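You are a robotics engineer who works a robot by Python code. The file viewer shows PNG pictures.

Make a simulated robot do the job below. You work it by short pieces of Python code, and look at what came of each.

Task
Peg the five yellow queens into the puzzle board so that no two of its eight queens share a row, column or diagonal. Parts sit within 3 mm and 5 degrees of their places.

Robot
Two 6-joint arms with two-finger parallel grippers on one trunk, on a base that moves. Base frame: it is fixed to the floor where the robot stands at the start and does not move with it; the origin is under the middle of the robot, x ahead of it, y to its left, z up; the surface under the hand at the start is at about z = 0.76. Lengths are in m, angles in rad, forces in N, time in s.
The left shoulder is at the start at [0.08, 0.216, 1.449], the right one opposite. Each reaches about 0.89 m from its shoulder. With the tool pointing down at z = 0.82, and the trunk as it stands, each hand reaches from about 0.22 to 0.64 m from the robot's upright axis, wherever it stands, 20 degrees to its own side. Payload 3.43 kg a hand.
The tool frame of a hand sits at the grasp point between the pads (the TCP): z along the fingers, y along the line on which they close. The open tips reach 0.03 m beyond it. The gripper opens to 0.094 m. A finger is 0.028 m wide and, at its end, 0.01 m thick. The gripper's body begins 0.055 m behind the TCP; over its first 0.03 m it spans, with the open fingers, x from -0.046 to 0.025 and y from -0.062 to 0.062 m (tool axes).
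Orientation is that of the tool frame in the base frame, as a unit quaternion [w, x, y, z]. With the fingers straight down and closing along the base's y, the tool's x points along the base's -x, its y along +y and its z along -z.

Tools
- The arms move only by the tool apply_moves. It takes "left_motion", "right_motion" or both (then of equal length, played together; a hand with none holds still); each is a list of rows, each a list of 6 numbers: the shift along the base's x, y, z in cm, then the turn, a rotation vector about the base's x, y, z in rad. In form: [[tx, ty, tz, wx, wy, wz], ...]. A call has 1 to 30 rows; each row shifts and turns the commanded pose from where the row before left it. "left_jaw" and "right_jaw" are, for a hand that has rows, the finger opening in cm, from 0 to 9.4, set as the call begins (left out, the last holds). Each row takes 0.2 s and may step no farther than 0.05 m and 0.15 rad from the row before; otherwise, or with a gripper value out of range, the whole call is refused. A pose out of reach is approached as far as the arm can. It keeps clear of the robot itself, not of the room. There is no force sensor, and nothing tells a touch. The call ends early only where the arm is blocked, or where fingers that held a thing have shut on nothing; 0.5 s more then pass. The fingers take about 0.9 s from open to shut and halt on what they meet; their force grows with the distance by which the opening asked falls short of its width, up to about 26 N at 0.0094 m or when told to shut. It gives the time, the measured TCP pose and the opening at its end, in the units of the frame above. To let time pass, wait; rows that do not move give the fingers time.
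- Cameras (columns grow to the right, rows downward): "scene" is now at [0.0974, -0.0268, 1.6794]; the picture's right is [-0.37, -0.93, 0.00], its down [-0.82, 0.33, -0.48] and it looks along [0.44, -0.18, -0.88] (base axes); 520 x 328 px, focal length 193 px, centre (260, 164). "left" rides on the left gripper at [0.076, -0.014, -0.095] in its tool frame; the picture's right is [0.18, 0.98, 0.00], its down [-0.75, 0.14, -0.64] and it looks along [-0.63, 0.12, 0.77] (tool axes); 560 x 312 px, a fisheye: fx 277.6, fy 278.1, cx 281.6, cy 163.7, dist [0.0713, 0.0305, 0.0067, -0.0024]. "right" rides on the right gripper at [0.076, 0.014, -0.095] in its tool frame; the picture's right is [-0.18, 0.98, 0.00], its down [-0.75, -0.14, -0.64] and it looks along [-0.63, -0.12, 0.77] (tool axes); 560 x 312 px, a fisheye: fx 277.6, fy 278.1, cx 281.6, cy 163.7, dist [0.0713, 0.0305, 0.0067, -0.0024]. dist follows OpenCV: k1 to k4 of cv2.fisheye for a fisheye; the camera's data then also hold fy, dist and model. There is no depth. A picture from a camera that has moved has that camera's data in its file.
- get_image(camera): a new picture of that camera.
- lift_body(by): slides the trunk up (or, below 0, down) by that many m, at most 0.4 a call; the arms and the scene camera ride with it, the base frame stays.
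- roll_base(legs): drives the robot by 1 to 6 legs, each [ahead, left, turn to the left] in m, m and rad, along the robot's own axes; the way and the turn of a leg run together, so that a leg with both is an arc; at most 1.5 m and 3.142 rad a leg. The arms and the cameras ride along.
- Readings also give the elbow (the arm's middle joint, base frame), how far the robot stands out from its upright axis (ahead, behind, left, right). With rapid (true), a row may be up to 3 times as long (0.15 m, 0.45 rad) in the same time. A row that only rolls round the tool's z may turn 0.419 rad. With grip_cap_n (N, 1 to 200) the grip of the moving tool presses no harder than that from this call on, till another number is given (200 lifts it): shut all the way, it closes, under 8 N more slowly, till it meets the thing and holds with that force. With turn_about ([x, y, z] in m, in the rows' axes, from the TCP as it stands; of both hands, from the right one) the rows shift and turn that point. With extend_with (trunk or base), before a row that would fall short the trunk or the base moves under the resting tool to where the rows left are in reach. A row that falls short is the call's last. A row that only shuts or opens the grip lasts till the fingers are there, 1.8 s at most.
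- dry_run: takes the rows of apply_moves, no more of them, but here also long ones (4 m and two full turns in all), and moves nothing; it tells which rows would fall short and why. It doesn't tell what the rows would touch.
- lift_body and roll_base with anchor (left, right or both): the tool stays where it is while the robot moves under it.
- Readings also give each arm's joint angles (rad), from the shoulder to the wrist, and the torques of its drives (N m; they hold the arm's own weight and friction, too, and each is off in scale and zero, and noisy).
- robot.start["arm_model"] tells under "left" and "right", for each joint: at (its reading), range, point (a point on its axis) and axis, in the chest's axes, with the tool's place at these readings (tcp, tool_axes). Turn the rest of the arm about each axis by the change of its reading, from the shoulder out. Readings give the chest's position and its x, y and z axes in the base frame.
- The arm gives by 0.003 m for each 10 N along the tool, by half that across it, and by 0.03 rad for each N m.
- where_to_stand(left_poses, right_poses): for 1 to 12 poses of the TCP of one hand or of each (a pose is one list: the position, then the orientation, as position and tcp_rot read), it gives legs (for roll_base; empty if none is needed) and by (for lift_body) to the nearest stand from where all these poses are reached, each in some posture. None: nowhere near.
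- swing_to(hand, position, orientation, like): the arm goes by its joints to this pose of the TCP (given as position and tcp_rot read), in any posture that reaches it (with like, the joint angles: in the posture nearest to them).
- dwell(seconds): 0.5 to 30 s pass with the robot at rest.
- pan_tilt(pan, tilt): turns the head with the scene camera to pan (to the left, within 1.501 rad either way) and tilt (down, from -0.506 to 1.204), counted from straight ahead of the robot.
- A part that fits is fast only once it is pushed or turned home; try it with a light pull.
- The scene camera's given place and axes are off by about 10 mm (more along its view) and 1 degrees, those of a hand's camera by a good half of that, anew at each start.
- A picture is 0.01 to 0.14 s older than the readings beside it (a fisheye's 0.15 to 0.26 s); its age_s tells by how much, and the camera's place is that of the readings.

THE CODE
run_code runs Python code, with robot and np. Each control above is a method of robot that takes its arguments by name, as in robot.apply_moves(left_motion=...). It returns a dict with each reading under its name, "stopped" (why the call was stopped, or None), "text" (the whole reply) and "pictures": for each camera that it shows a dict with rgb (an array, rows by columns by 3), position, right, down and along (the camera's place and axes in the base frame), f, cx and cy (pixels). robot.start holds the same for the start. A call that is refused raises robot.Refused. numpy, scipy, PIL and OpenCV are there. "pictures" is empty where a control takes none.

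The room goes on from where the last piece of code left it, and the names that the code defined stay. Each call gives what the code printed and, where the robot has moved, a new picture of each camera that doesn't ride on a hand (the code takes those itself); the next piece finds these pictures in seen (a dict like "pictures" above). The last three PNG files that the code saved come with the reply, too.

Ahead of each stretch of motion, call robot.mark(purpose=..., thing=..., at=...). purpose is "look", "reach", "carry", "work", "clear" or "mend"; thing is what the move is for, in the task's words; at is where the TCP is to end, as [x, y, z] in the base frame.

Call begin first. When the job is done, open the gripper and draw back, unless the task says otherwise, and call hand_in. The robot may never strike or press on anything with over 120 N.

Request:
begin()

```text
The code runs in /workdir/runs/start0.
clock: 0.0
left_position: [0.6042, 0.0546, 1.0758]
left_tcp_rot: [0.0, 0.001, 1.0, 0.0]
left_opening: 0.094
left_joint angles: [-0.297, 0.637, 0.0, 1.374, 0.0, -2.011, 0.297]
left_joint torques: [2.49, 23.84, 0.91, 6.47, -0.05, -0.17, -0.02]
left_elbow: [0.3149, 0.1453, 1.1784]
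right_position: [0.4225, -0.323, 0.9845]
right_tcp_rot: [0.0, -0.001, 1.0, -0.001]
right_opening: 0.0942
right_joint angles: [0.304, 0.051, 0.0, 1.958, 0.0, -2.007, -0.304]
right_joint torques: [-0.23, 9.55, -0.12, 6.77, -0.06, -0.08, 0.07]
right_elbow: [0.1323, -0.2303, 1.0878]
trunk travel left (down, up): [-0.78, 0.06]
robot x, y, heading: [0.0002, -0.0008, -0.0]
stands out: [0.654, 0.332, 0.304, 0.385]
chest position: [0.0012, -0.0002, 1.4483]
chest axes: [[1.0, 0.0, -0.0002], [0.0, 1.0, 0.0001], [0.0002, -0.0001, 1.0]]
head pan, tilt: [-0.379, 1.073]
at 0 s; pictures: scene
```

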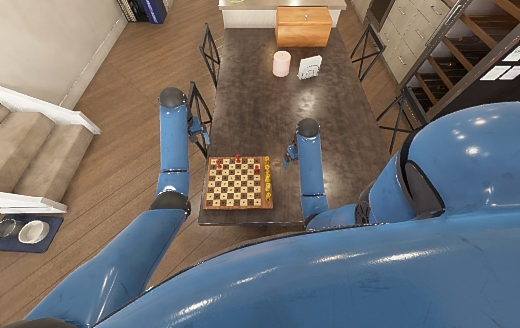

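```python
from PIL import Image
import cv2
print({k:(v if k not in('pictures','text') else '...') for k,v in robot.start.items()})
P={}
for c in ['scene','left','right']:
    r=robot.get_image(camera=c)
    P[c]=r['pictures'][c]
    print(c,{k:v for k,v in P[c].items() if k!='rgb'})
im=Image.fromarray(P['scene']['rgb']).crop((190,135,310,225)).resize((1200,900),Image.BICUBIC); im.save('s.png')
Image.fromarray(P['left']['rgb']).resize((1120,624),Image.BICUBIC).save('l.png')
Image.fromarray(P['right']['rgb']).resize((1120,624),Image.BICUBIC).save('r.png')
```

```text
{'stopped': None, 'text': '...', 'clock': 0.0, 'left_position': [0.6042, 0.0546, 1.0758], 'left_tcp_rot': [0.0, 0.001, 1.0, 0.0], 'left_opening': 0.094, 'left_joint angles': [-0.297, 0.637, 0.0, 1.374, 0.0, -2.011, 0.297], 'left_joint torques': [2.49, 23.84, 0.91, 6.47, -0.05, -0.17, -0.02], 'left_elbow': [0.3149, 0.1453, 1.1784], 'right_position': [0.4225, -0.323, 0.9845], 'right_tcp_rot': [0.0, -0.001, 1.0, -0.001], 'right_opening': 0.0942, 'right_joint angles': [0.304, 0.051, 0.0, 1.958, 0.0, -2.007, -0.304], 'right_joint torques': [-0.23, 9.55, -0.12, 6.77, -0.06, -0.08, 0.07], 'right_elbow': [0.1323, -0.2303, 1.0878], 'trunk travel left (down, up)': [-0.78, 0.06], 'robot x, y, heading': [0.0002, -0.0008, -0.0], 'stands out': [0.654, 0.332, 0.304, 0.385], 'chest position': [0.0012, -0.0002, 1.4483], 'chest axes': [[1.0, 0.0, -0.0002], [0.0, 1.0, 0.0001], [0.0002, -0.0001, 1.0]], 'head pan, tilt': [-0.379, 1.073], 'pictures': '...', 'arm_model': {'left': {'at': [-0.29636, 0.6367, 0.0, 1.37375, 0.0, -2.0101, 0.29636], 'range': [[-1.8675, 1.8675], [-1.15192, 2.16421], [0.0, 0.0], [0.03491, 2.56563], [-2.86234, 2.86234], [-2.00713, 2.00713], [-3.00197, 3.00197]], 'point': [[0.0796, 0.2157, 0.1021], [0.0797, 0.2157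, 0.0002], [0.1415, 0.1968, -0.0872], [0.3143, 0.1441, -0.2691], [0.4173, 0.1126, -0.2593], [0.6041, 0.0555, -0.1674], [0.6042, 0.0555, -0.2374]], 'axis': [[-0.0002, 0.0001, 1.0], [-0.2921, -0.9564, 0.0], [0.0, 0.0, 0.0], [-0.2921, -0.9564, 0.0], [-0.8653, 0.2643, -0.4259], [-0.2921, -0.9564, -0.0001], [-0.0007, 0.0001, 1.0]], 'slides': [False, False, False, False, False, False, False], 'tcp': [0.6043, 0.0555, -0.3724], 'tool_axes': [[-1.0, 0.0, -0.0007], [0.0, 1.0, -0.0001], [0.0007, -0.0001, -1.0]]}, 'right': {'at': [0.30404, 0.04992, 0.0, 1.95774, 0.00017, -2.0073, -0.30316], 'range': [[-1.8675, 1.8675], [-1.15192, 2.16421], [0.0, 0.0], [0.03491, 2.56563], [-2.86234, 2.86234], [-2.00713, 2.00713], [-3.00197, 3.00197]], 'point': [[0.0796, -0.2155, 0.1021], [0.0797, -0.2155, 0.0002], [0.0849, -0.2172, -0.1084], [0.1323, -0.2321, -0.3599], [0.2351, -0.2643, -0.3504], [0.4217, -0.3229, -0.259], [0.4218, -0.3229, -0.329]], 'axis': [[0.0002, -0.0001, -1.0], [-0.2994, -0.9541, 0.0], [0.0, 0.0, 0.0], [-0.2994, -0.9541, 0.0], [0.8644, -0.2713, 0.4232], [-0.2994, -0.9541, -0.0002], [0.0005, 0.0, -1.0]], 'slides': [False, False, False, False, False, False, False], 'tcp': [0.4218, -0.3229, -0.464], 'tool_axes': [[-1.0, 0.0008, -0.0005], [0.0008, 1.0, 0.0], [0.0005, 0.0, -1.0]]}}}
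scene {'position': array([ 0.0974, -0.0268,  1.6794]), 'right': array([-0.3701, -0.929 ,  0.    ]), 'down': array([-0.8163,  0.3252, -0.4773]), 'along': array([ 0.4434, -0.1767, -0.8787]), 'f': 193.0, 'cx': 260.0, 'cy': 164.0, 'age_s': 0.037}
left {'position': array([0.5294, 0.0428, 1.1706]), 'right': array([-0.1832,  0.9831,  0.0015]), 'down': array([0.7543, 0.1395, 0.6416]), 'along': array([ 0.6305,  0.1187, -0.7671]), 'f': 277.6, 'cx': 281.6, 'cy': 163.7, 'fy': 278.1, 'dist': array([ 0.0713,  0.0305,  0.0067, -0.0024]), 'model': 'fisheye', 'age_s': 0.24}
right {'position': array([ 0.3475, -0.3086,  1.0796]), 'right': array([1.848e-01, 9.828e-01, 4.000e-04]), 'down': array([ 0.754 , -0.142 ,  0.6414]), 'along': array([ 0.6304, -0.1183, -0.7672]), 'f': 277.6, 'cx': 281.6, 'cy': 163.7, 'fy': 278.1, 'dist': array([ 0.0713,  0.0305,  0.0067, -0.0024]), 'model': 'fisheye', 'age_s': 0.229}
at 0 s; pictures: s.png, l.png, r.png
```

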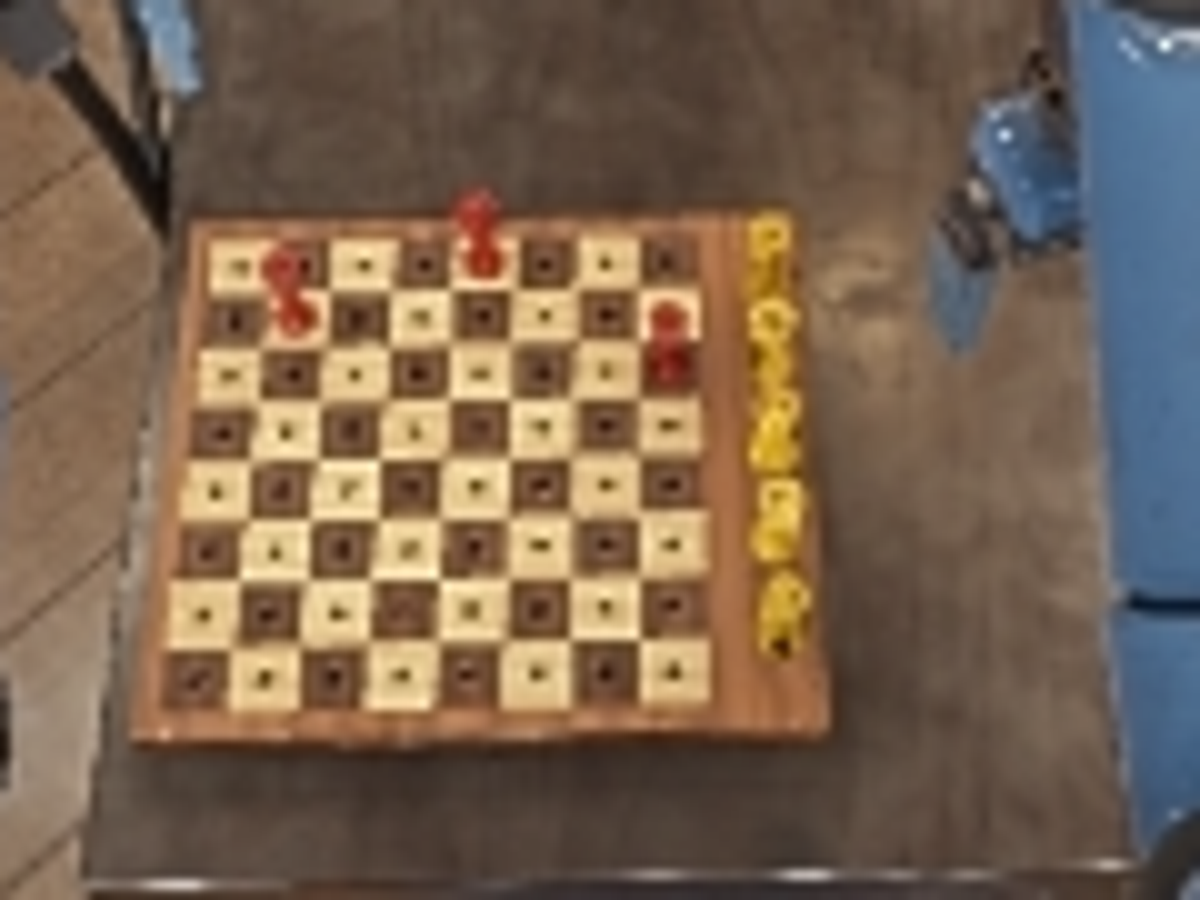

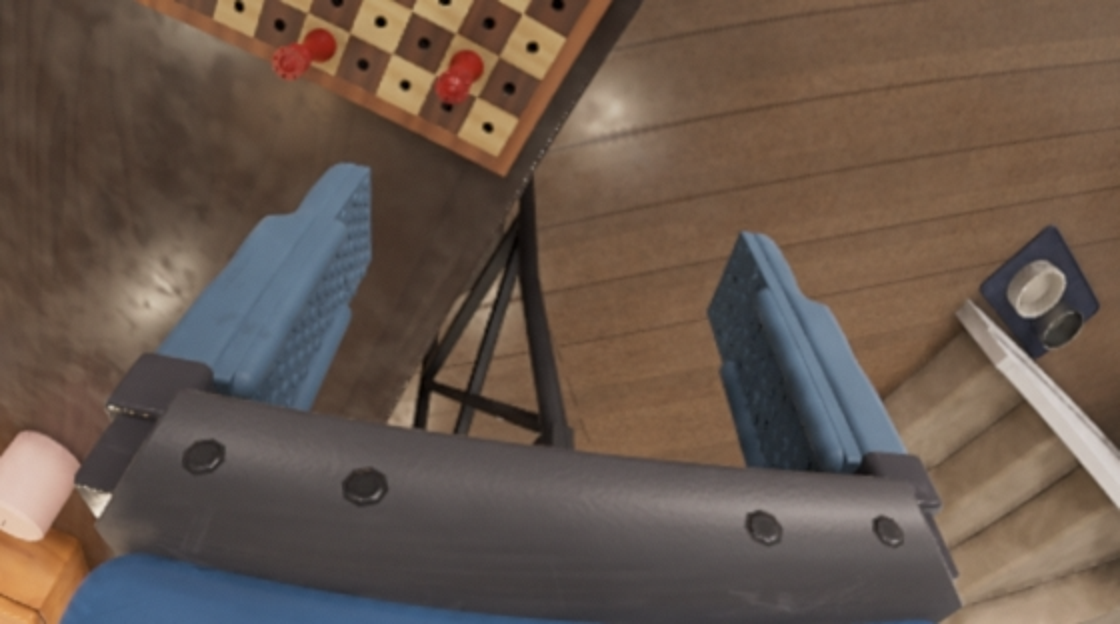

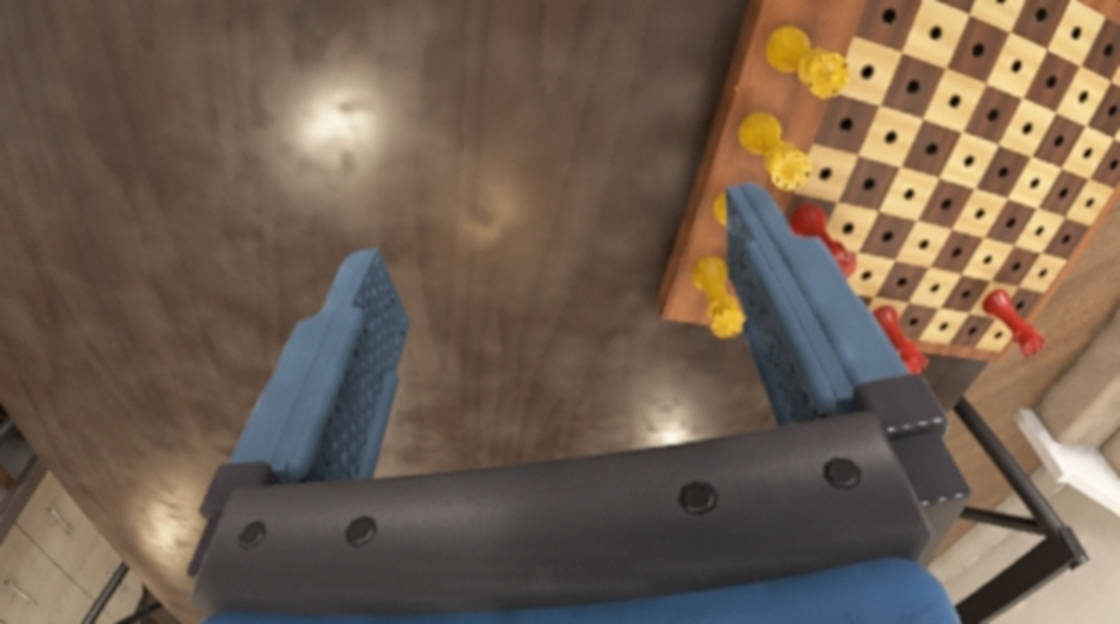

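```python
import itertools
from scipy.optimize import least_squares
from scipy.spatial.transform import Rotation as Rot
from scipy import ndimage as ndi
sols=[(4,1,7)+p for p in itertools.permutations([0,2,3,5,6]) if all(abs(((4,1,7)+p)[i]-((4,1,7)+p)[j])!=j-i for i in range(8) for j in range(i+1,8))]
print(sols)
def camR(p): return np.array([p['right'],p['down'],p['along']])
def proj(p,X):
    X=np.atleast_2d(X); v=(X-p['position'])@camR(p).T
    if p.get('model')=='fisheye':
        r=np.hypot(v[:,0],v[:,1]); th=np.arctan2(r,v[:,2]); k=p['dist']
        td=th*(1+k[0]*th**2+k[1]*th**4+k[2]*th**6+k[3]*th**8); s=td/np.maximum(r,1e-12)
        return np.c_[p['cx']+p['f']*v[:,0]*s,p['cy']+p['fy']*v[:,1]*s]
    return np.c_[p['cx']+p['f']*v[:,0]/v[:,2],p['cy']+p['f']*v[:,1]/v[:,2]]
def ray(p,uv):
    uv=np.atleast_2d(np.array(uv,float))
    x=(uv[:,0]-p['cx'])/p['f']; y=(uv[:,1]-p['cy'])/p.get('fy',p['f'])
    if p.get('model')=='fisheye':
        td=np.hypot(x,y); th=td.copy(); k=p['dist']
        for _ in range(30): th=td/(1+k[0]*th**2+k[1]*th**4+k[2]*th**6+k[3]*th**8)
        s=np.sin(th)/np.maximum(td,1e-12); v=np.c_[x*s,y*s,np.cos(th)]
    else:
        v=np.c_[x,y,np.ones_like(x)]; v/=np.linalg.norm(v,axis=1)[:,None]
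    return v@camR(p)
def onz(p,uv,z):
    d=ray(p,uv); t=(z-p['position'][2])/d[:,2]; return p['position']+d*t[:,None]
for z in (0.76,0.78,0.80):
    print(z)
    print('scene', onz(P['scene'],[(190+24-.5,135+26.5-.5),(190+66.5-.5,135+26-.5),(190+19.5-.5,135+68-.5),(190+67.5-.5,135+67-.5)],z).round(4))
    print('left r0c0,r0c2',onz(P['left'],[(487/2,127/2),(405/2,85/2)],z).round(4))
    print('right r0c0? r3c7,r5c7',onz(P['right'],[(998/2,335/2),(825/2,174/2),(867/2,72/2)],z).round(4))
Image.fromarray(P['right']['rgb']).crop((320,0,560,200)).resize((1200,1000),Image.BICUBIC).save('r.png')
Image.fromarray(P['left']['rgb']).crop((60,0,320,100)).resize((1300,500),Image.BICUBIC).save('l.png')
```

```text
[(4, 1, 7, 0, 3, 6, 2, 5)]
0.76
scene [[ 0.6728  0.0176  0.76  ]
 [ 0.5897 -0.1994  0.76  ]
 [ 0.4546  0.0994  0.76  ]
 [ 0.3724 -0.1206  0.76  ]]
left r0c0,r0c2 [[ 0.6818  0.0127  0.76  ]
 [ 0.6576 -0.0524  0.76  ]]
right r0c0? r3c7,r5c7 [[ 0.6911  0.0241  0.76  ]
 [ 0.5141 -0.1666  0.76  ]
 [ 0.4486 -0.1428  0.76  ]]
0.78
scene [[ 0.6603  0.0166  0.78  ]
 [ 0.579  -0.1957  0.78  ]
 [ 0.4468  0.0966  0.78  ]
 [ 0.3664 -0.1185  0.78  ]]
left r0c0,r0c2 [[ 0.6744  0.0142  0.78  ]
 [ 0.6513 -0.0478  0.78  ]]
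right r0c0? r3c7,r5c7 [[ 0.6696  0.0032  0.78  ]
 [ 0.5037 -0.1755  0.78  ]
 [ 0.4423 -0.1532  0.78  ]]
0.8
scene [[ 0.6477  0.0157  0.8   ]
 [ 0.5683 -0.1919  0.8   ]
 [ 0.439   0.0939  0.8   ]
 [ 0.3604 -0.1165  0.8   ]]
left r0c0,r0c2 [[ 0.6669  0.0156  0.8   ]
 [ 0.6451 -0.0431  0.8   ]]
right r0c0? r3c7,r5c7 [[ 0.6481 -0.0176  0.8   ]
 [ 0.4932 -0.1844  0.8   ]
 [ 0.4359 -0.1635  0.8   ]]
at 0 s; pictures: r.png, l.png
```

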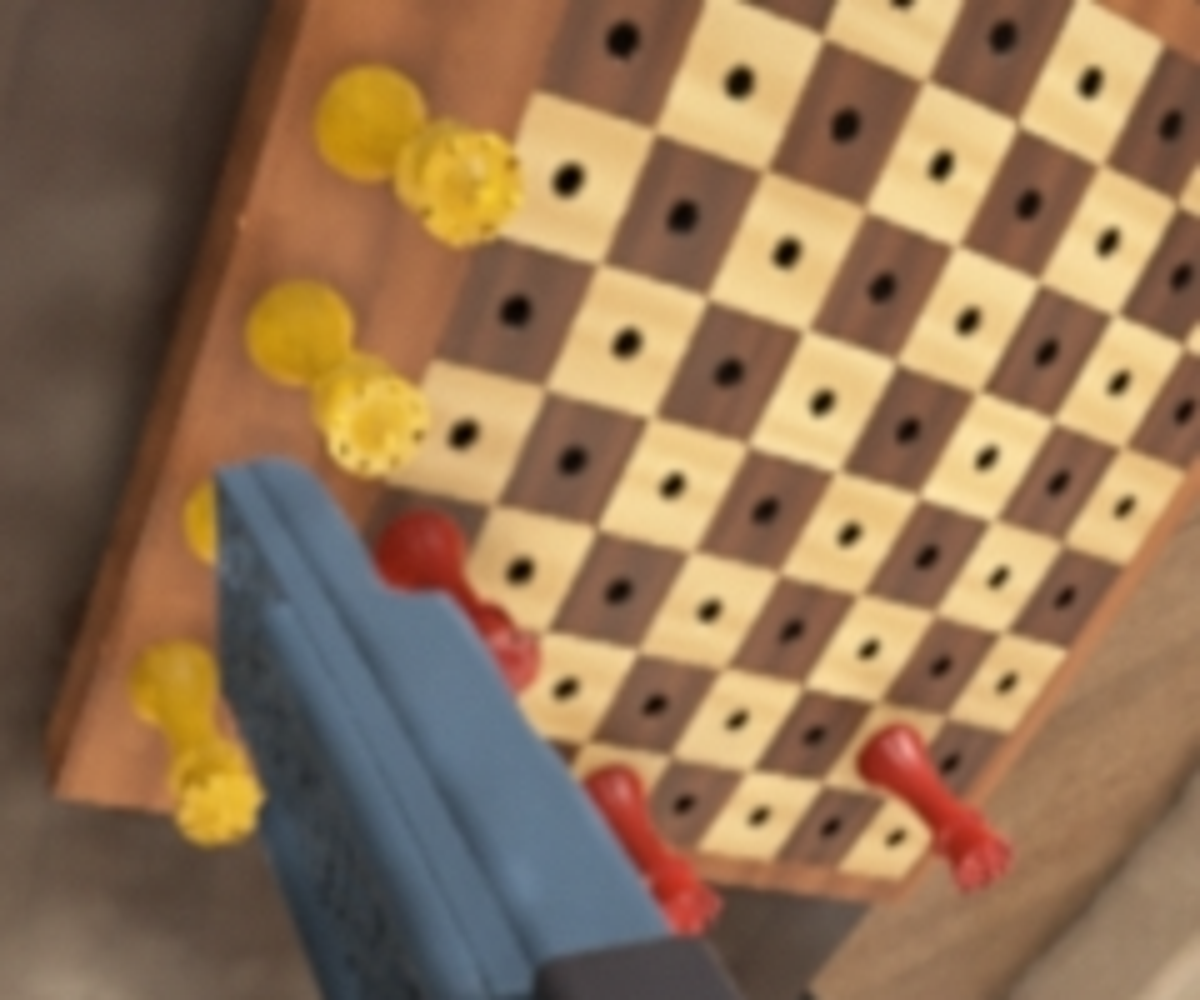

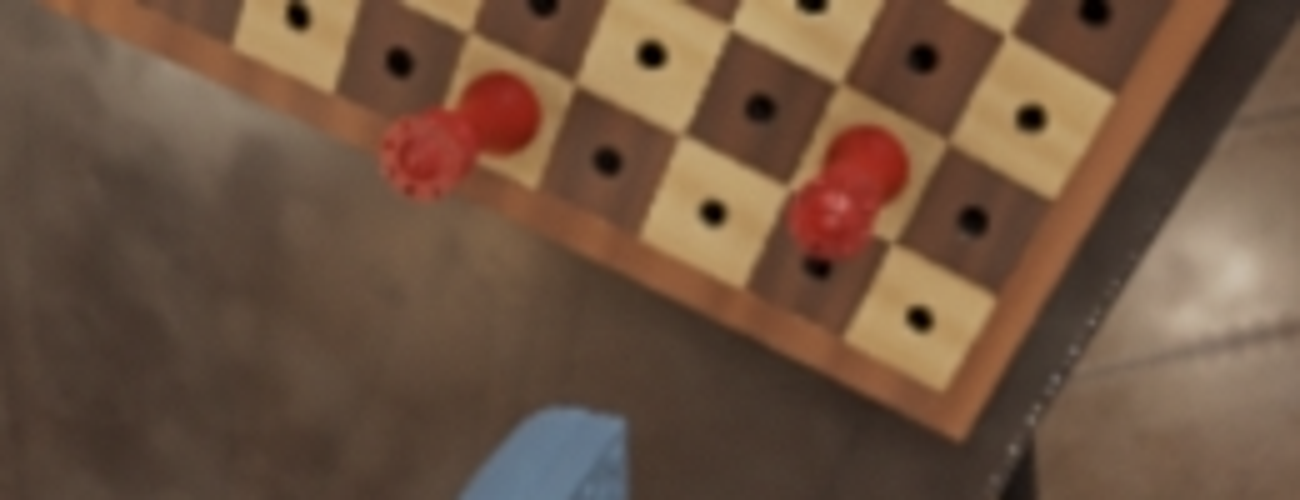

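```python
def bpt(B,r,c,h=0):
    r=np.asarray(r,float);c=np.asarray(c,float)
    x,y,z,yaw,s=B[:5]
    ex=np.array([np.cos(yaw),np.sin(yaw),0]); ey=np.array([-np.sin(yaw),np.cos(yaw),0])
    return np.array([x,y,z])+np.multiply.outer((3.5-r)*s,ex)+np.multiply.outer((3.5-c)*s,ey)+np.multiply.outer(np.asarray(h,float)+0*r,[0,0,1.])
def blobs(p,s1=1.2,s2=3.5,thr=0.3):
    g=p['rgb'][:,:,0].astype(float)+5
    a=ndi.gaussian_filter(g,s1); b=ndi.grey_closing(ndi.gaussian_filter(g,0.7),size=(int(s2*3)|1,)*2)
    d=1-a/np.maximum(b,1)
    m=(d==ndi.maximum_filter(d,7))&(d>thr)
    out=[]
    d0=1-ndi.gaussian_filter(g,0.5)/np.maximum(b,1)
    R=int(s2*1.6)+1
    for y,x in zip(*np.nonzero(m)):
        if y<3 or x<3 or y>g.shape[0]-4 or x>g.shape[1]-4: continue
        y0,x0=max(0,y-R),max(0,x-R)
        w=d0[y0:y+R+1,x0:x+R+1]; lab,_=ndi.label(w>0.4*d0[y,x]); k=lab[y-y0,x-x0]
        if k==0: continue
        w=np.clip(w-0.4*d0[y,x],0,0.3*d0[y,x])*(lab==k); cy,cx=ndi.center_of_mass(w)
        out.append((x0+cx,y0+cy,(lab==k).sum(),d[y,x]))
    return np.array(out)
def corr(p,e):
    q=dict(p); R=camR(p)
    q['position']=p['position']+e[:3]@R
    R2=Rot.from_rotvec(e[3:6]).as_matrix().T@R
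    q['right'],q['down'],q['along']=R2
    return q
man={'right':[((0,0),(320+896/5-.5,838/5-.5)),((3,7),(320+463/5-.5,434/5-.5)),((5,7),(320+568/5-.5,180/5-.5)),((6,7),(320+622/5-.5,40/5-.5)),((4,0),(320+1124/5-.5,507/5-.5)),((0,3),(320+684/5-.5,804/5-.5))],
'left':[((0,0),(60+919/5-.5,318/5-.5)),((0,2),(60+712/5-.5,212/5-.5)),((0,5),(60+399/5-.5,62/5-.5)),((2,0),(60+1031/5-.5,117/5-.5))],
'scene':[((0,0),(190+24-.5,135+26.5-.5)),((0,7),(190+66.5-.5,135+26-.5)),((7,0),(190+19.8-.5,135+68-.5)),((7,7),(190+67.5-.5,135+67-.5))]}
cams=['scene','left','right']
def fit(obs,x0):
    def res(x):
        o=[]
        for i,c in enumerate(cams):
            e=x[5+6*i:11+6*i]
            rc=np.array([a for a,b in obs[c]]); uv=np.array([b for a,b in obs[c]])
            o+=list(((proj(corr(P[c],e),bpt(x,rc[:,0],rc[:,1]))-uv)/0.3).ravel())
            k=1 if c=='scene' else .55
            o+=list(e[:3]/(0.007*k))+list(e[3:]/(0.012*k))
        return np.array(o)
    s=least_squares(res,x0,x_scale=0.01); return s
x0=np.r_[0.51,-0.05,0.78,-0.36,0.033,np.zeros(18)]
s=fit(man,x0); print(s.x.round(4),s.cost)
obs={}
for i,c in enumerate(cams):
    bl=blobs(P[c]) if c!='scene' else blobs(P[c],0.5,1.2,0.12)
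    q=corr(P[c],s.x[5+6*i:11+6*i]); obs[c]=[]
    for r in range(8):
        for cc in range(8):
            if (r,cc) in[(0,4),(1,1),(2,7)] or (c=='left' and (r,cc)==(0,1)) or (c=='right' and (r,cc)==(1,0)): continue
            if c=='scene' and (r+cc)%2: continue
            uv=proj(q,bpt(s.x,r,cc))[0]; d=np.linalg.norm(bl[:,:2]-uv,axis=1)
            if d.min()<1.5: obs[c].append(((r,cc),bl[d.argmin(),:2]))
    print(c,len(obs[c]))
    if len(obs[c])<4: obs[c]=man[c]
s=fit(obs,s.x); print(s.x[:5].round(4),'\n',s.x[5:].reshape(3,6).round(4),s.cost,len(s.fun))
print(np.sqrt(np.diag(np.linalg.inv(s.jac.T@s.jac)))[:5].round(4))
X0=s.x.copy()
```

```text
[ 5.266e-01 -5.660e-02  7.815e-01 -3.477e-01  3.280e-02 -6.000e-04
 -4.300e-03 -2.000e-03  1.080e-02  1.500e-03 -6.500e-03 -1.800e-03
 -9.000e-04  3.800e-03  7.000e-04  4.000e-04 -4.100e-03  1.100e-03
 -9.000e-04 -3.800e-03 -2.800e-03  7.300e-03  8.000e-03] 5.390176173760567
scene 30
left 10
right 48
[ 0.5265 -0.0568  0.7833 -0.3484  0.0327] 
 [[-0.0015 -0.0042 -0.0021  0.0131  0.0021 -0.0109]
 [-0.0021 -0.0007  0.0033  0.0016 -0.0007 -0.0048]
 [ 0.0011 -0.0013 -0.0034 -0.0039  0.0091  0.0102]] 30.07595876848632 194
[0.0032 0.0029 0.0047 0.0043 0.0003]
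at 0 s; pictures: none, as the robot has not moved
```

```python
Q={c:corr(P[c],X0[5+6*i:11+6*i]) for i,c in enumerate(cams)}
B=X0[:5].copy()
def torc(B,X):
    X=np.atleast_2d(X); x,y,z,yaw,s=B[:5]
    ex=np.array([np.cos(yaw),np.sin(yaw),0]); ey=np.array([-np.sin(yaw),np.cos(yaw),0])
    d=X-B[:3]; return np.c_[3.5-d@ex/s,3.5-d@ey/s]
rr=lambda x,y:(320+x/5-.5,y/5-.5)
ll=lambda x,y:(60+x/5-.5,y/5-.5)
bases=[rr(371,123),rr(300,332),rr(175,685)]
tops=[rr(467,188),rr(376,425),rr(220,805)]
for b,t in zip(bases,tops):
    X=onz(Q['right'],b,B[2]+0.004)[0]; 
    hs=np.arange(0.03,0.1,0.0005); e=[np.linalg.norm(proj(Q['right'],[X[0],X[1],B[2]+h])[0]-t) for h in hs]
    print(X.round(4),torc(B,X).round(2),hs[np.argmin(e)],min(e))
print('base dia',np.linalg.norm(onz(Q['right'],rr(316,123),B[2]+.004)-onz(Q['right'],rr(427,123),B[2]+.004)))
print('crown dia',np.linalg.norm(onz(Q['right'],rr(467,130),B[2]+.06)-onz(Q['right'],rr(467,246),B[2]+.06)))
print('hole dia',np.linalg.norm(onz(Q['right'],rr(552,180),B[2])-onz(Q['right'],rr(584,180),B[2])))
for rc,t,c in [((0,4),ll(424,158),'left'),((1,1),ll(832,220),'left'),((1,1),rr(985,863),'right')]:
    e=[np.linalg.norm(proj(Q[c],bpt(B,*rc,h))[0]-t) for h in hs]; print(rc,hs[np.argmin(e)],min(e))
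ss=lambda x,y:(190+x/10-.5,135+y/10-.5)
for t in [ss(770,235),ss(773,320),ss(777,410),ss(780,500),ss(785,595)]:
    X=onz(Q['scene'],t,B[2]+0.06); print(X.round(4),torc(B,X).round(2))
print('corners',torc(B,onz(Q['scene'],[ss(135,740),ss(830,735),ss(192,220)],B[2])).round(2),torc(B,onz(Q['right'],[rr(60,795)],B[2])).round(2))
im=Image.fromarray(P['scene']['rgb']).crop((245,150,285,215)).resize((640,1040),Image.LANCZOS); im.save('s.png')
Image.fromarray(P['right']['rgb']).crop((425,135,535,195)).resize((1320,720),Image.LANCZOS).save('r.png')
Image.fromarray(P['right']['rgb']).crop((360,5,440,105)).resize((880,1100),Image.LANCZOS).save('r2.png')
```

```text
[ 0.4231 -0.1971  0.7873] [[5.01 8.61]] 0.05450000000000002 0.38786543690547215
[ 0.4691 -0.2138  0.7873] [[3.51 8.61]] 0.05450000000000002 0.35687430974864986
[ 0.5621 -0.2469  0.7873] [[0.49 8.59]] 0.05350000000000002 0.07896195290152908
base dia 0.025132864552908814
crown dia 0.021437373084154637
hole dia 0.00811124494553739
(0, 4) 0.05300000000000002 0.10844485064843297
(1, 1) 0.05600000000000002 0.04734280607085096
(1, 1) 0.05450000000000002 0.4088582448815009
[[ 0.5576 -0.2459  0.8433]] [[0.63 8.61]]
[[ 0.5116 -0.2287  0.8433]] [[2.13 8.6 ]]
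[[ 0.4651 -0.2118  0.8433]] [[3.65 8.6 ]]
[[ 0.4211 -0.1953  0.8433]] [[5.08 8.58]]
[[ 0.3766 -0.1795  0.8433]] [[6.53 8.59]]
corners [[ 7.87 -0.79]
 [ 8.    9.26]
 [-0.94 -0.91]] [[-0.84  9.17]]
at 0 s; pictures: s.png, r.png, r2.png
```

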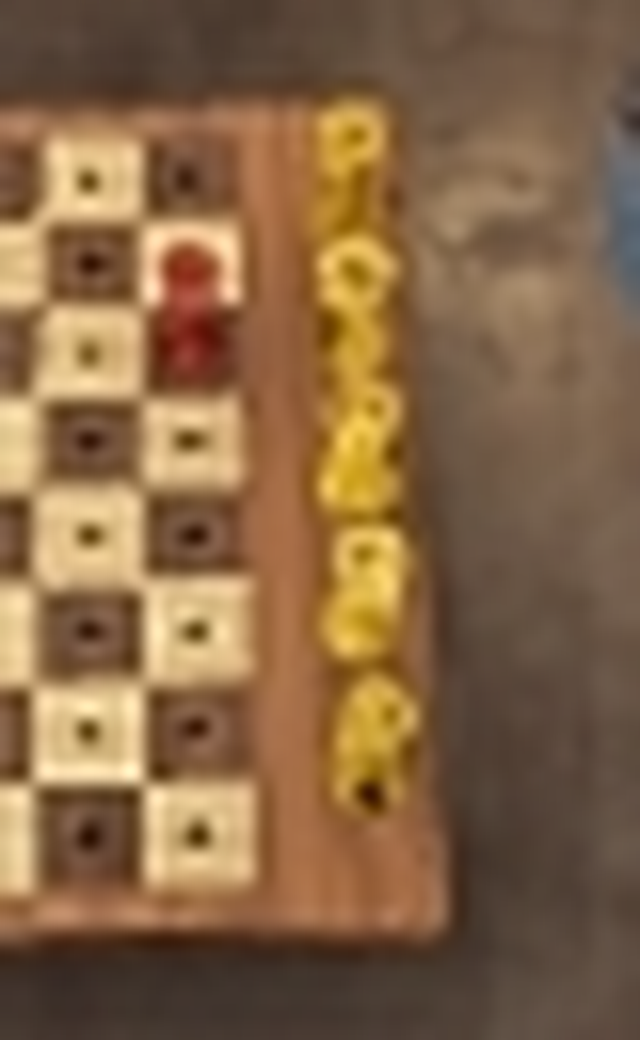

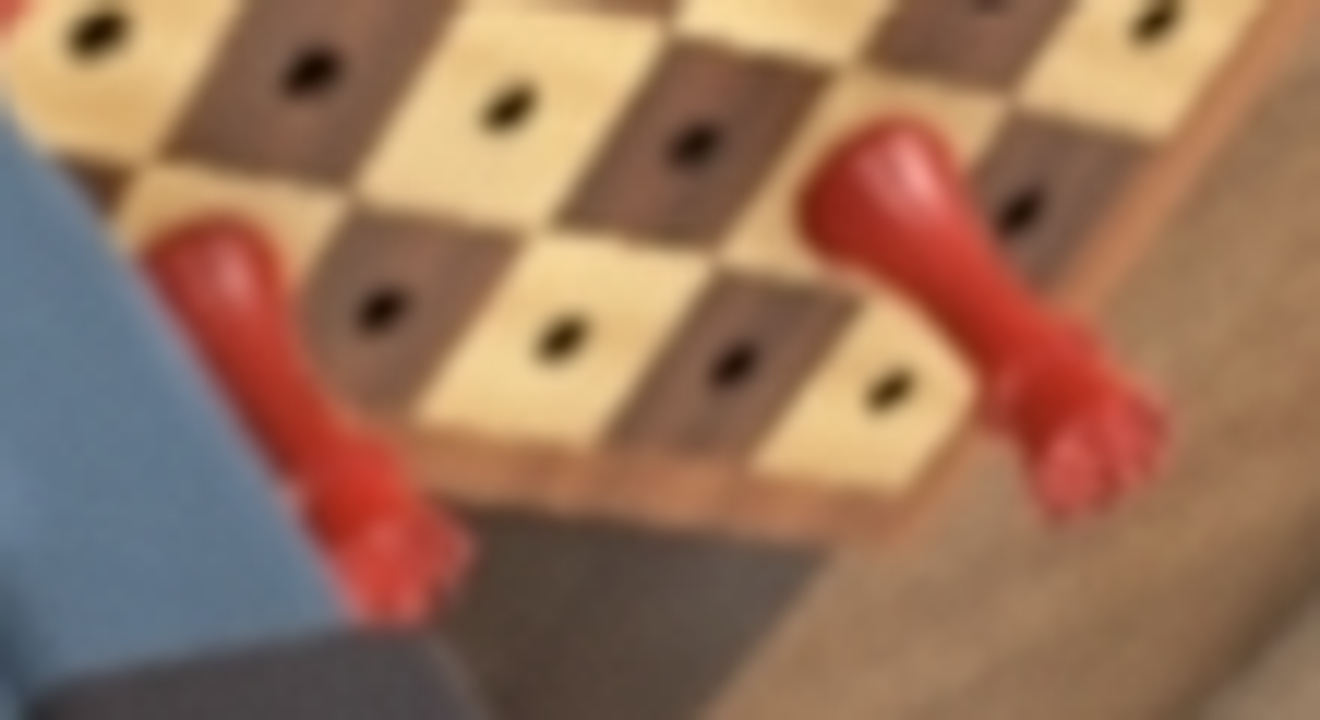

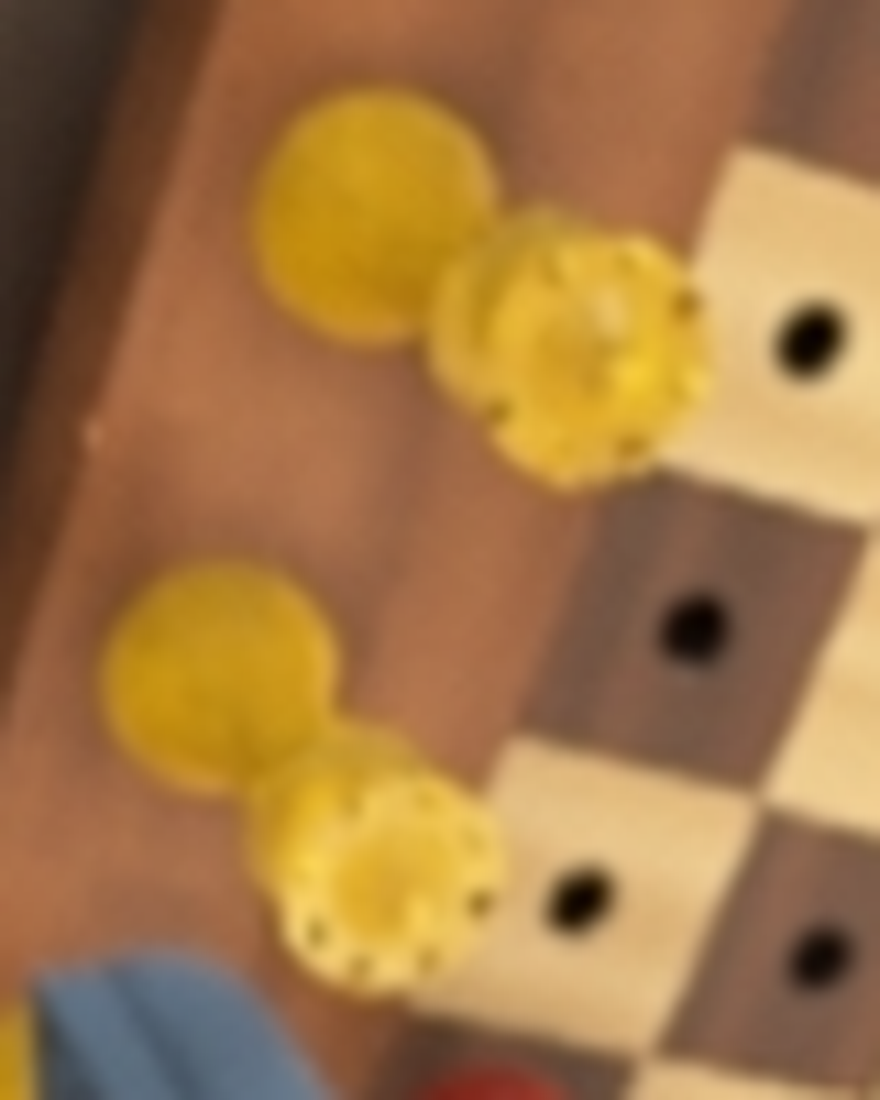

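```python
Image.fromarray(P['right']['rgb']).crop((100,110,220,250)).resize((960,1120),Image.BICUBIC).save('f1.png')
Image.fromarray(P['right']['rgb']).crop((350,80,470,220)).resize((960,1120),Image.BICUBIC).save('f2.png')
def Rq(q): return Rot.from_quat([q[1],q[2],q[3],q[0]])
st=robot.start
p0=np.array(st['right_position']); R0=Rq(st['right_tcp_rot'])
for nm,pp in (('nom',P['right']),('fit',Q['right'])):
  for y in(-0.047,0.047):
    print(nm,y,proj(pp,p0+R0.apply([[0.007,y,0.03],[0,y,0.03],[-0.007,y,0.03],[0.014,y,0.03],[-0.014,y,0.03],[0.014,y,0],[-0.014,y,0]])).round(1).tolist())
for rc in [(3,0),(0.5,8.6),(6.5,8.6),(6,2)]:
    T=bpt(B,*rc,0.055)
    r=robot.dry_run(right_motion=[list((T-p0)*100)+[0,0,B[3]]])
    print(rc,T.round(3),r['text'])
```

```text
nom -0.047 [[193.4, 126.6], [197.9, 137.0], [202.3, 146.9], [188.8, 115.7], [206.5, 156.4], [171.4, 149.9], [194.8, 193.3]]
nom 0.047 [[369.3, 97.1], [369.5, 109.0], [369.5, 120.4], [369.1, 84.5], [369.5, 131.1], [388.0, 115.0], [385.2, 166.6]]
fit -0.047 [[190.4, 129.5], [194.9, 139.6], [199.3, 149.2], [185.7, 118.9], [203.5, 158.4], [169.2, 153.1], [192.5, 195.0]]
fit 0.047 [[362.2, 99.1], [362.5, 110.7], [362.8, 121.7], [361.8, 86.9], [363.0, 132.2], [379.7, 117.2], [377.9, 167.1]]
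(3, 0) [0.581 0.045 0.838] right hand would fall short: row 1 (row 1: the arm would meet the other arm; short by 0.08 m and 0.07 rad; no clear posture reaches the last pose from here; it does with the base 0.1 m ahead and 0.0 to the left; it does with the tool turned by [0.227, -0.471, 0.0] rad about the base axes; with extend_with the robot looks for a place from which the rows are in reach)
(0.5, 8.6) [ 0.562 -0.247  0.838] every row is in reach
(6.5, 8.6) [ 0.377 -0.18   0.838] every row is in reach
(6, 2) [0.466 0.017 0.838] every row is in reach
at 0 s; pictures: scene, f1.png, f2.png
```

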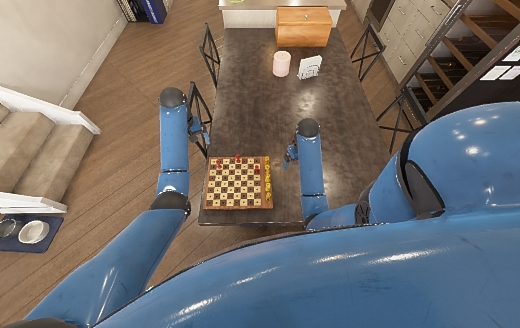

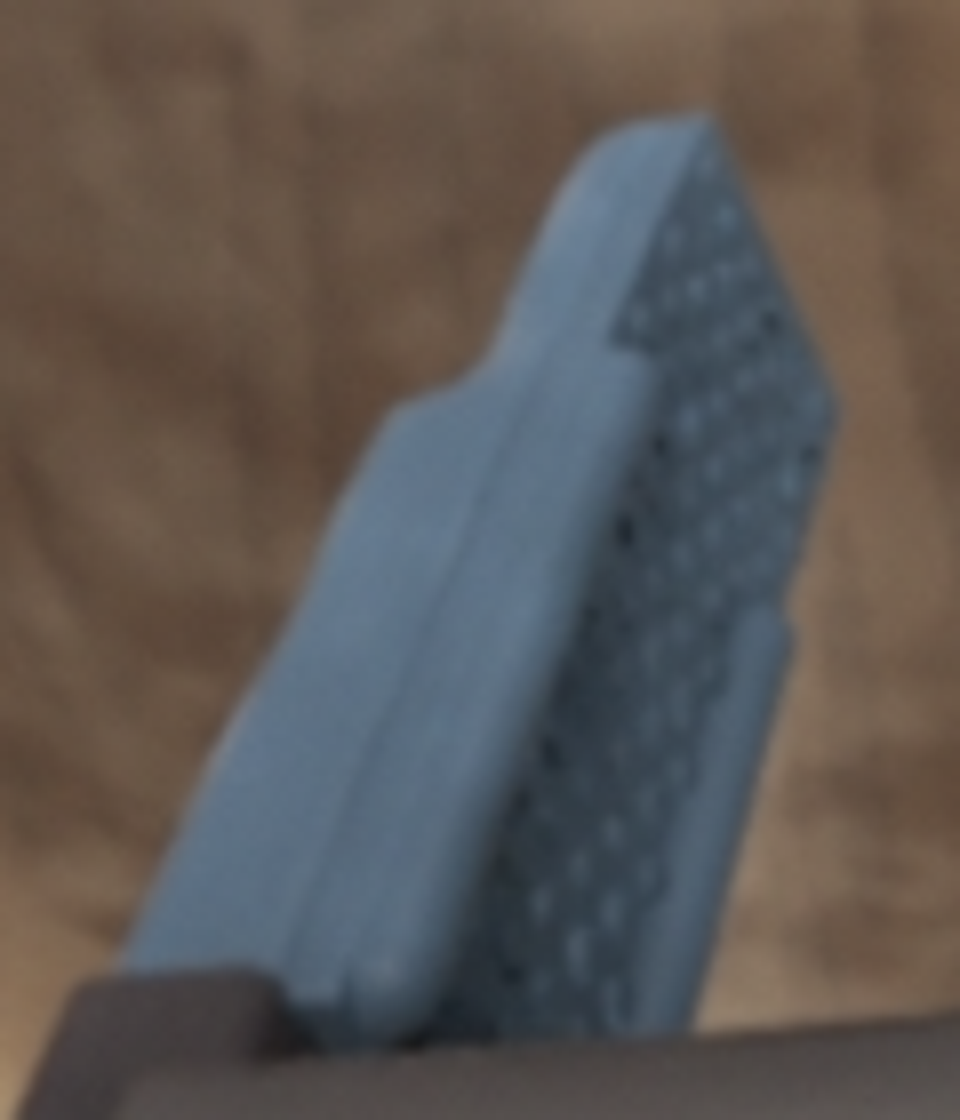

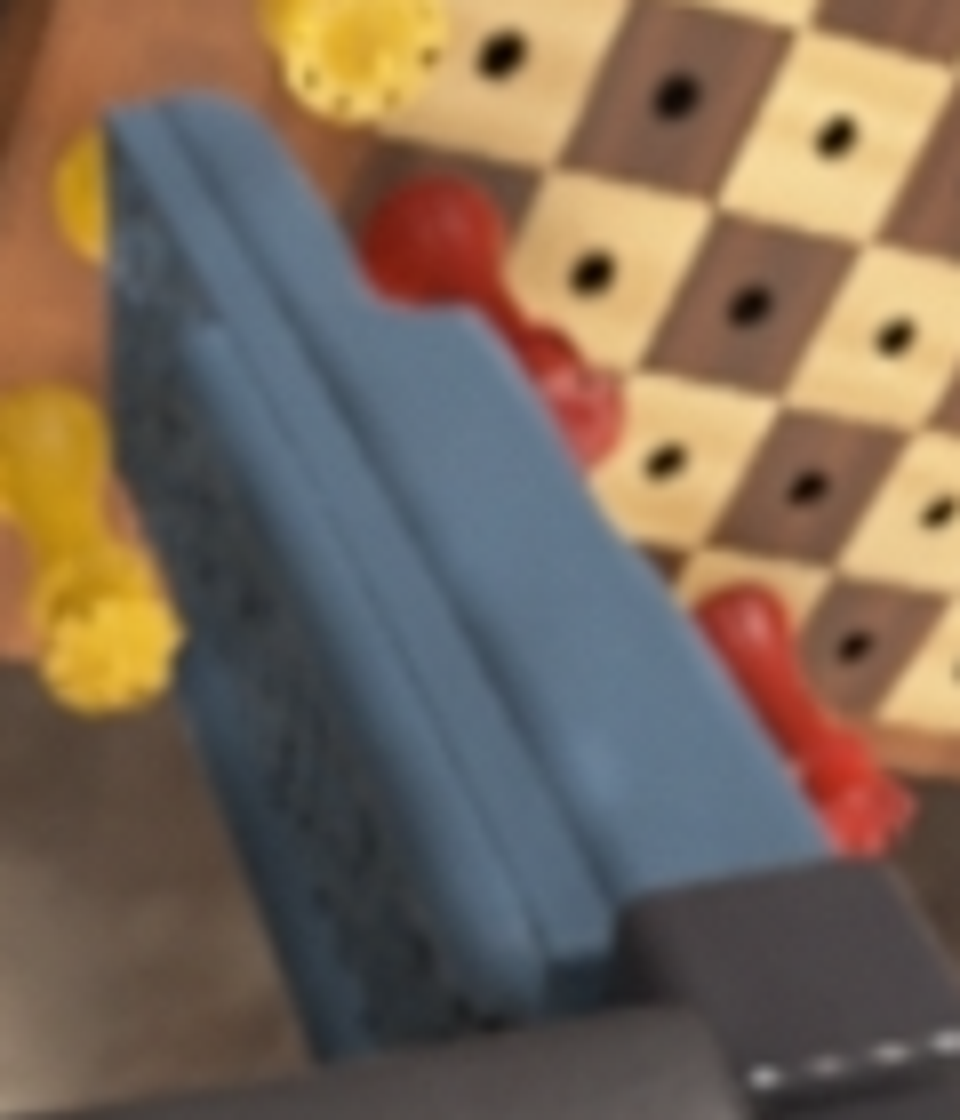

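```python
Rd=Rot.from_quat([0,1,0,0])
def quat(R): q=R.as_quat(); return [q[3],q[0],q[1],q[2]]
Rg=Rot.from_rotvec([0,0,B[3]])*Rd
poses=[list(bpt(B,*rc,h))+quat(Rg) for rc in [(3,0),(0.5,8.6),(6.5,8.6),(7,5),(6,2)] for h in (0.048,0.145)]
print(robot.where_to_stand(right_poses=poses))
for rc in [(3,0),(4,3),(0.5,8.6),(6.5,8.6)]:
    T=bpt(B,*rc,0.05); rad=np.hypot(T[0]-0.081,T[1]+0.2157)
    print(rc,rad,[round(np.hypot(rad,1.4483-d-T[2]-0.205),3) for d in (0,0.03,0.05,0.07)])
print(robot.dry_run(left_motion=[[-12,24,-5,0,0,0]])['text'])
print(robot.dry_run(left_motion=[[-5,24,-3,0,0,0]])['text'])
```

```text
{'stopped': None, 'text': 'legs: [[0.15, 0.075, 0.0]]\nby: 0.0', 'legs': [[0.15, 0.075, 0.0]], 'by': 0.0, 'pictures': {}}
(3, 0) 0.5638766299192606 [np.float64(0.697), np.float64(0.68), np.float64(0.669), np.float64(0.658)]
(4, 3) 0.4713401489010946 [np.float64(0.625), np.float64(0.605), np.float64(0.593), np.float64(0.581)]
(0.5, 8.6) 0.4817784310016472 [np.float64(0.633), np.float64(0.614), np.float64(0.601), np.float64(0.59)]
(6.5, 8.6) 0.29848458082084506 [np.float64(0.507), np.float64(0.483), np.float64(0.468), np.float64(0.452)]
left hand would fall short: row 1 (row 1: joint 5 at its end (1 is at the shoulder); short by 0.268 m and 0.0 rad; the last pose is in reach with the trunk moved by 0.05 m; with extend_with the robot looks for a place from which the rows are in reach)
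left hand would fall short: row 1 (row 1: joint 5 at its end (1 is at the shoulder); short by 0.235 m and 0.0 rad; the last pose is in reach with the trunk moved by 0.05 m; with extend_with the robot looks for a place from which the rows are in reach)
at 0 s; pictures: scene
```

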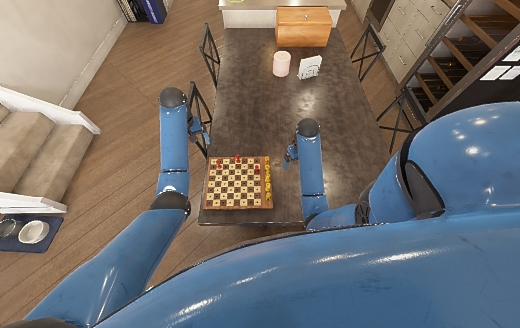

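```python
def ease(n):
    t=np.linspace(0,1,n+1); return t*t*(3-2*t)
n=10; u=ease(n)
T=bpt(B,6.5,8.6,0.125)
pr=p0+np.outer(u,T-p0)
rowsR=np.c_[np.diff(pr,axis=0)*100,np.zeros((n,2)),np.diff(u)*B[3]]
l0=np.array(st['left_position']); sh=np.array([0.081,0.2155])
a0=np.arctan2(l0[1]-sh[1],l0[0]-sh[0]); rad=np.linalg.norm(l0[:2]-sh)
a=a0+u*0.52
pl=np.c_[sh[0]+(rad-0.02*u)*np.cos(a),sh[1]+(rad-0.02*u)*np.sin(a),l0[2]-0.04*u]
rowsL=np.c_[np.diff(pl,axis=0)*100,np.zeros((n,3))]
print(pl[-1],np.abs(rowsL).max(),robot.dry_run(left_motion=rowsL.tolist(),right_motion=rowsR.tolist())['text'])
print(onz(Q['scene'],[(192,82),(188,130)],0.9))
```

```text
[0.59548028 0.33143881 1.0358    ] 4.1565302690388215 every row is in reach
[[ 1.18854665 -0.01145883  0.9       ]
 [ 0.82705511  0.08263682  0.9       ]]
at 0 s; pictures: scene
```

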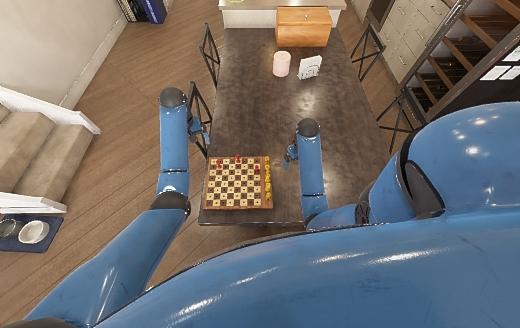

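```python
views=[dict(pic=P['right'],p=p0.copy(),R=R0,op=st['right_opening'])]
def show(r): print({k:r[k] for k in ['stopped','clock','right_position','right_tcp_rot','right_opening','right_joint torques','chest position']})
def snap(name='r.png'):
    r=robot.get_image(camera='right'); pic=r['pictures']['right']
    src=r if 'right_position' in r else last
    v=dict(pic=pic,p=np.array(src['right_position']),R=Rq(src['right_tcp_rot']),op=src['right_opening'])
    views.append(v); Image.fromarray(pic['rgb']).resize((1400,780),Image.BICUBIC).save(name); return v
robot.mark(purpose='reach',thing='first yellow queen',at=bpt(B,6.5,8.6,0.052).tolist())
last=robot.apply_moves(left_motion=rowsL.tolist(),right_motion=rowsR.tolist(),right_jaw=4.4)
cmd=T.copy(); cyaw=B[3]
show(last); print(cmd,list(last['pictures']))
import time; time.sleep(0.3)
v=snap()
```

```text
{'stopped': None, 'clock': 2.5, 'right_position': [0.377, -0.1796, 0.9089], 'right_tcp_rot': [0.0, 0.174, 0.985, -0.002], 'right_opening': 0.0445, 'right_joint torques': [-0.66, 6.71, -0.14, 6.91, 0.07, 0.03, 0.1], 'chest position': [0.0013, -0.0001, 1.4483]}
[ 0.37735329 -0.18009419  0.90826806] []
at 2 s; pictures: scene, r.png
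```

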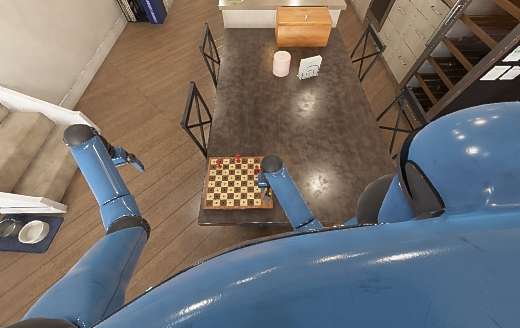

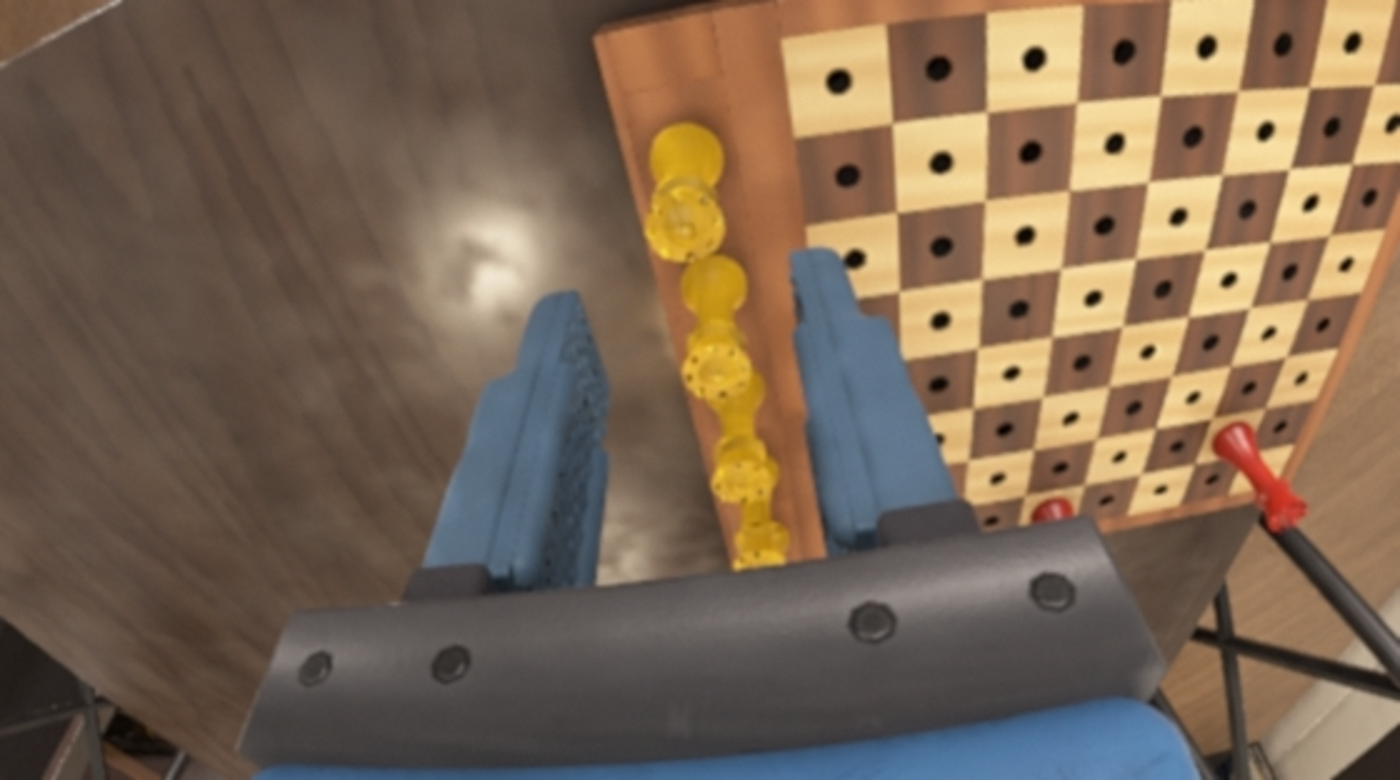

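```python
E=X0[17:23].copy()
occ={(0,4),(1,1),(2,7)}
def match(v,extra=(),tol=6):
    bl=blobs(v['pic'],1.5,7,0.35)
    rgb=v['pic']['rgb'].astype(float)
    R_,G_,B_=[ndi.gaussian_filter(rgb[:,:,i],1) for i in range(3)]
    bad=((B_>R_-3)&(B_>45))|((R_>110)&(B_<0.33*R_))
    bad[:1]=True; bad[:,-1:]=True; bad[:,:1]=True
    dist=ndi.distance_transform_edt(~bad)
    bl=np.array([b for b in bl if b[2]<400 and dist[int(round(b[1])),int(round(b[0]))]>np.sqrt(b[2]/np.pi)+2.5])
    rc=np.array([(r,c) for r in range(8) for c in range(8) if (r,c) not in occ]+list(extra),float)
    Xw=bpt(B,rc[:,0],rc[:,1]); e=E.copy()
    for t in (tol,2,0.9):
        uv=proj(corr(v['pic'],e),Xw); d=np.linalg.norm(uv[:,None]-bl[None,:,:2],axis=2)
        ok=d.min(1)<t; m=bl[d.argmin(1)[ok],:2]
        s=least_squares(lambda e:np.r_[(proj(corr(v['pic'],e),Xw[ok])-m).ravel()/0.2,(e-E)/0.005],e,x_scale=0.001,loss='soft_l1'); e=s.x
    v['rc']=rc[ok]; v['uv']=m; v['e']=e; v['bl']=bl
    return ok.sum(),(np.std(s.fun[:-6])*0.2).round(3)
for w in views: print(match(w,tol=8))
fing=[(0,1,-1,(188.25,123.5)),(0,-1,-1,(204.25,159.5)),(0,1,1,(362.75,93.25)),(0,-1,1,(363.5,137)),
      (1,1,-1,(578/2.5-.5,290/2.5-.5)),(1,-1,-1,(609/2.5-.5,385/2.5-.5)),(1,1,1,(790/2.5-.5,252/2.5-.5))]
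def bundle(vs=None,verbose=True):
    global B,E
    vs=vs or [w for w in views if 'rc' in w]; n=len(vs)
    def res(x):
        b=x[:5]; e=x[5:11]; w_,tz=x[11:13]; o=[e[:3]/0.004,e[3:]/0.007,[(w_-0.014)/0.001,(tz-0.03)/0.001,(b[2]-0.783)/0.005]]
        for i,w in enumerate(vs):
            d=x[13+6*i:19+6*i]
            o+=[((proj(corr(w['pic'],e+d),bpt(b,w['rc'][:,0],w['rc'][:,1]))-w['uv'])/0.2).ravel(),d[:3]/0.0004,d[3:]/0.002]
        for i,sx,sy,uv in fing:
            w=views[i]; o.append((proj(corr(w['pic'],e),w['p']+w['R'].apply([sx*w_,sy*w['op']/2,tz]))[0]-uv)/1.0)
        return np.concatenate(o)
    s=least_squares(res,np.r_[B,E,0.014,0.03,np.zeros(6*n)],x_scale=0.001)
    B=s.x[:5].copy(); E=s.x[5:11].copy()
    for i,w in enumerate(vs): w['e']=E+s.x[13+6*i:19+6*i]
    sd=np.sqrt(np.diag(np.linalg.inv(s.jac.T@s.jac)))
    if verbose:
        print('B',B.round(5),'sd',sd[:5].round(5)); print('E',E.round(4),'sd',sd[5:11].round(4),s.x[11:13].round(4),'cost',round(s.cost,1),len(s.fun))
        print((s.x[13:].reshape(-1,6)[-4:]*1000).round(2))
np.set_printoptions(suppress=True,linewidth=150)
bundle()
Image.fromarray(v['pic']['rgb']).crop((235,40,335,170)).resize((900,1170),Image.BICUBIC).save('r2.png')
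```

```text
(np.int64(30), np.float64(0.192))
(np.int64(39), np.float64(0.115))
B [ 0.52304 -0.05386  0.78045 -0.33726  0.03301] sd [0.00098 0.00092 0.00145 0.00336 0.00013]
E [-0.0009 -0.0033 -0.005  -0.0047  0.016   0.0022] sd [0.0004 0.0007 0.0011 0.0016 0.0026 0.0026] [0.0133 0.03  ] cost 49.2 173
[[-0.   -0.04 -0.02 -0.51  0.11  0.4 ]
 [ 0.02  0.05  0.01 -0.03  0.99  0.28]]
at 2 s; pictures: r2.png
```

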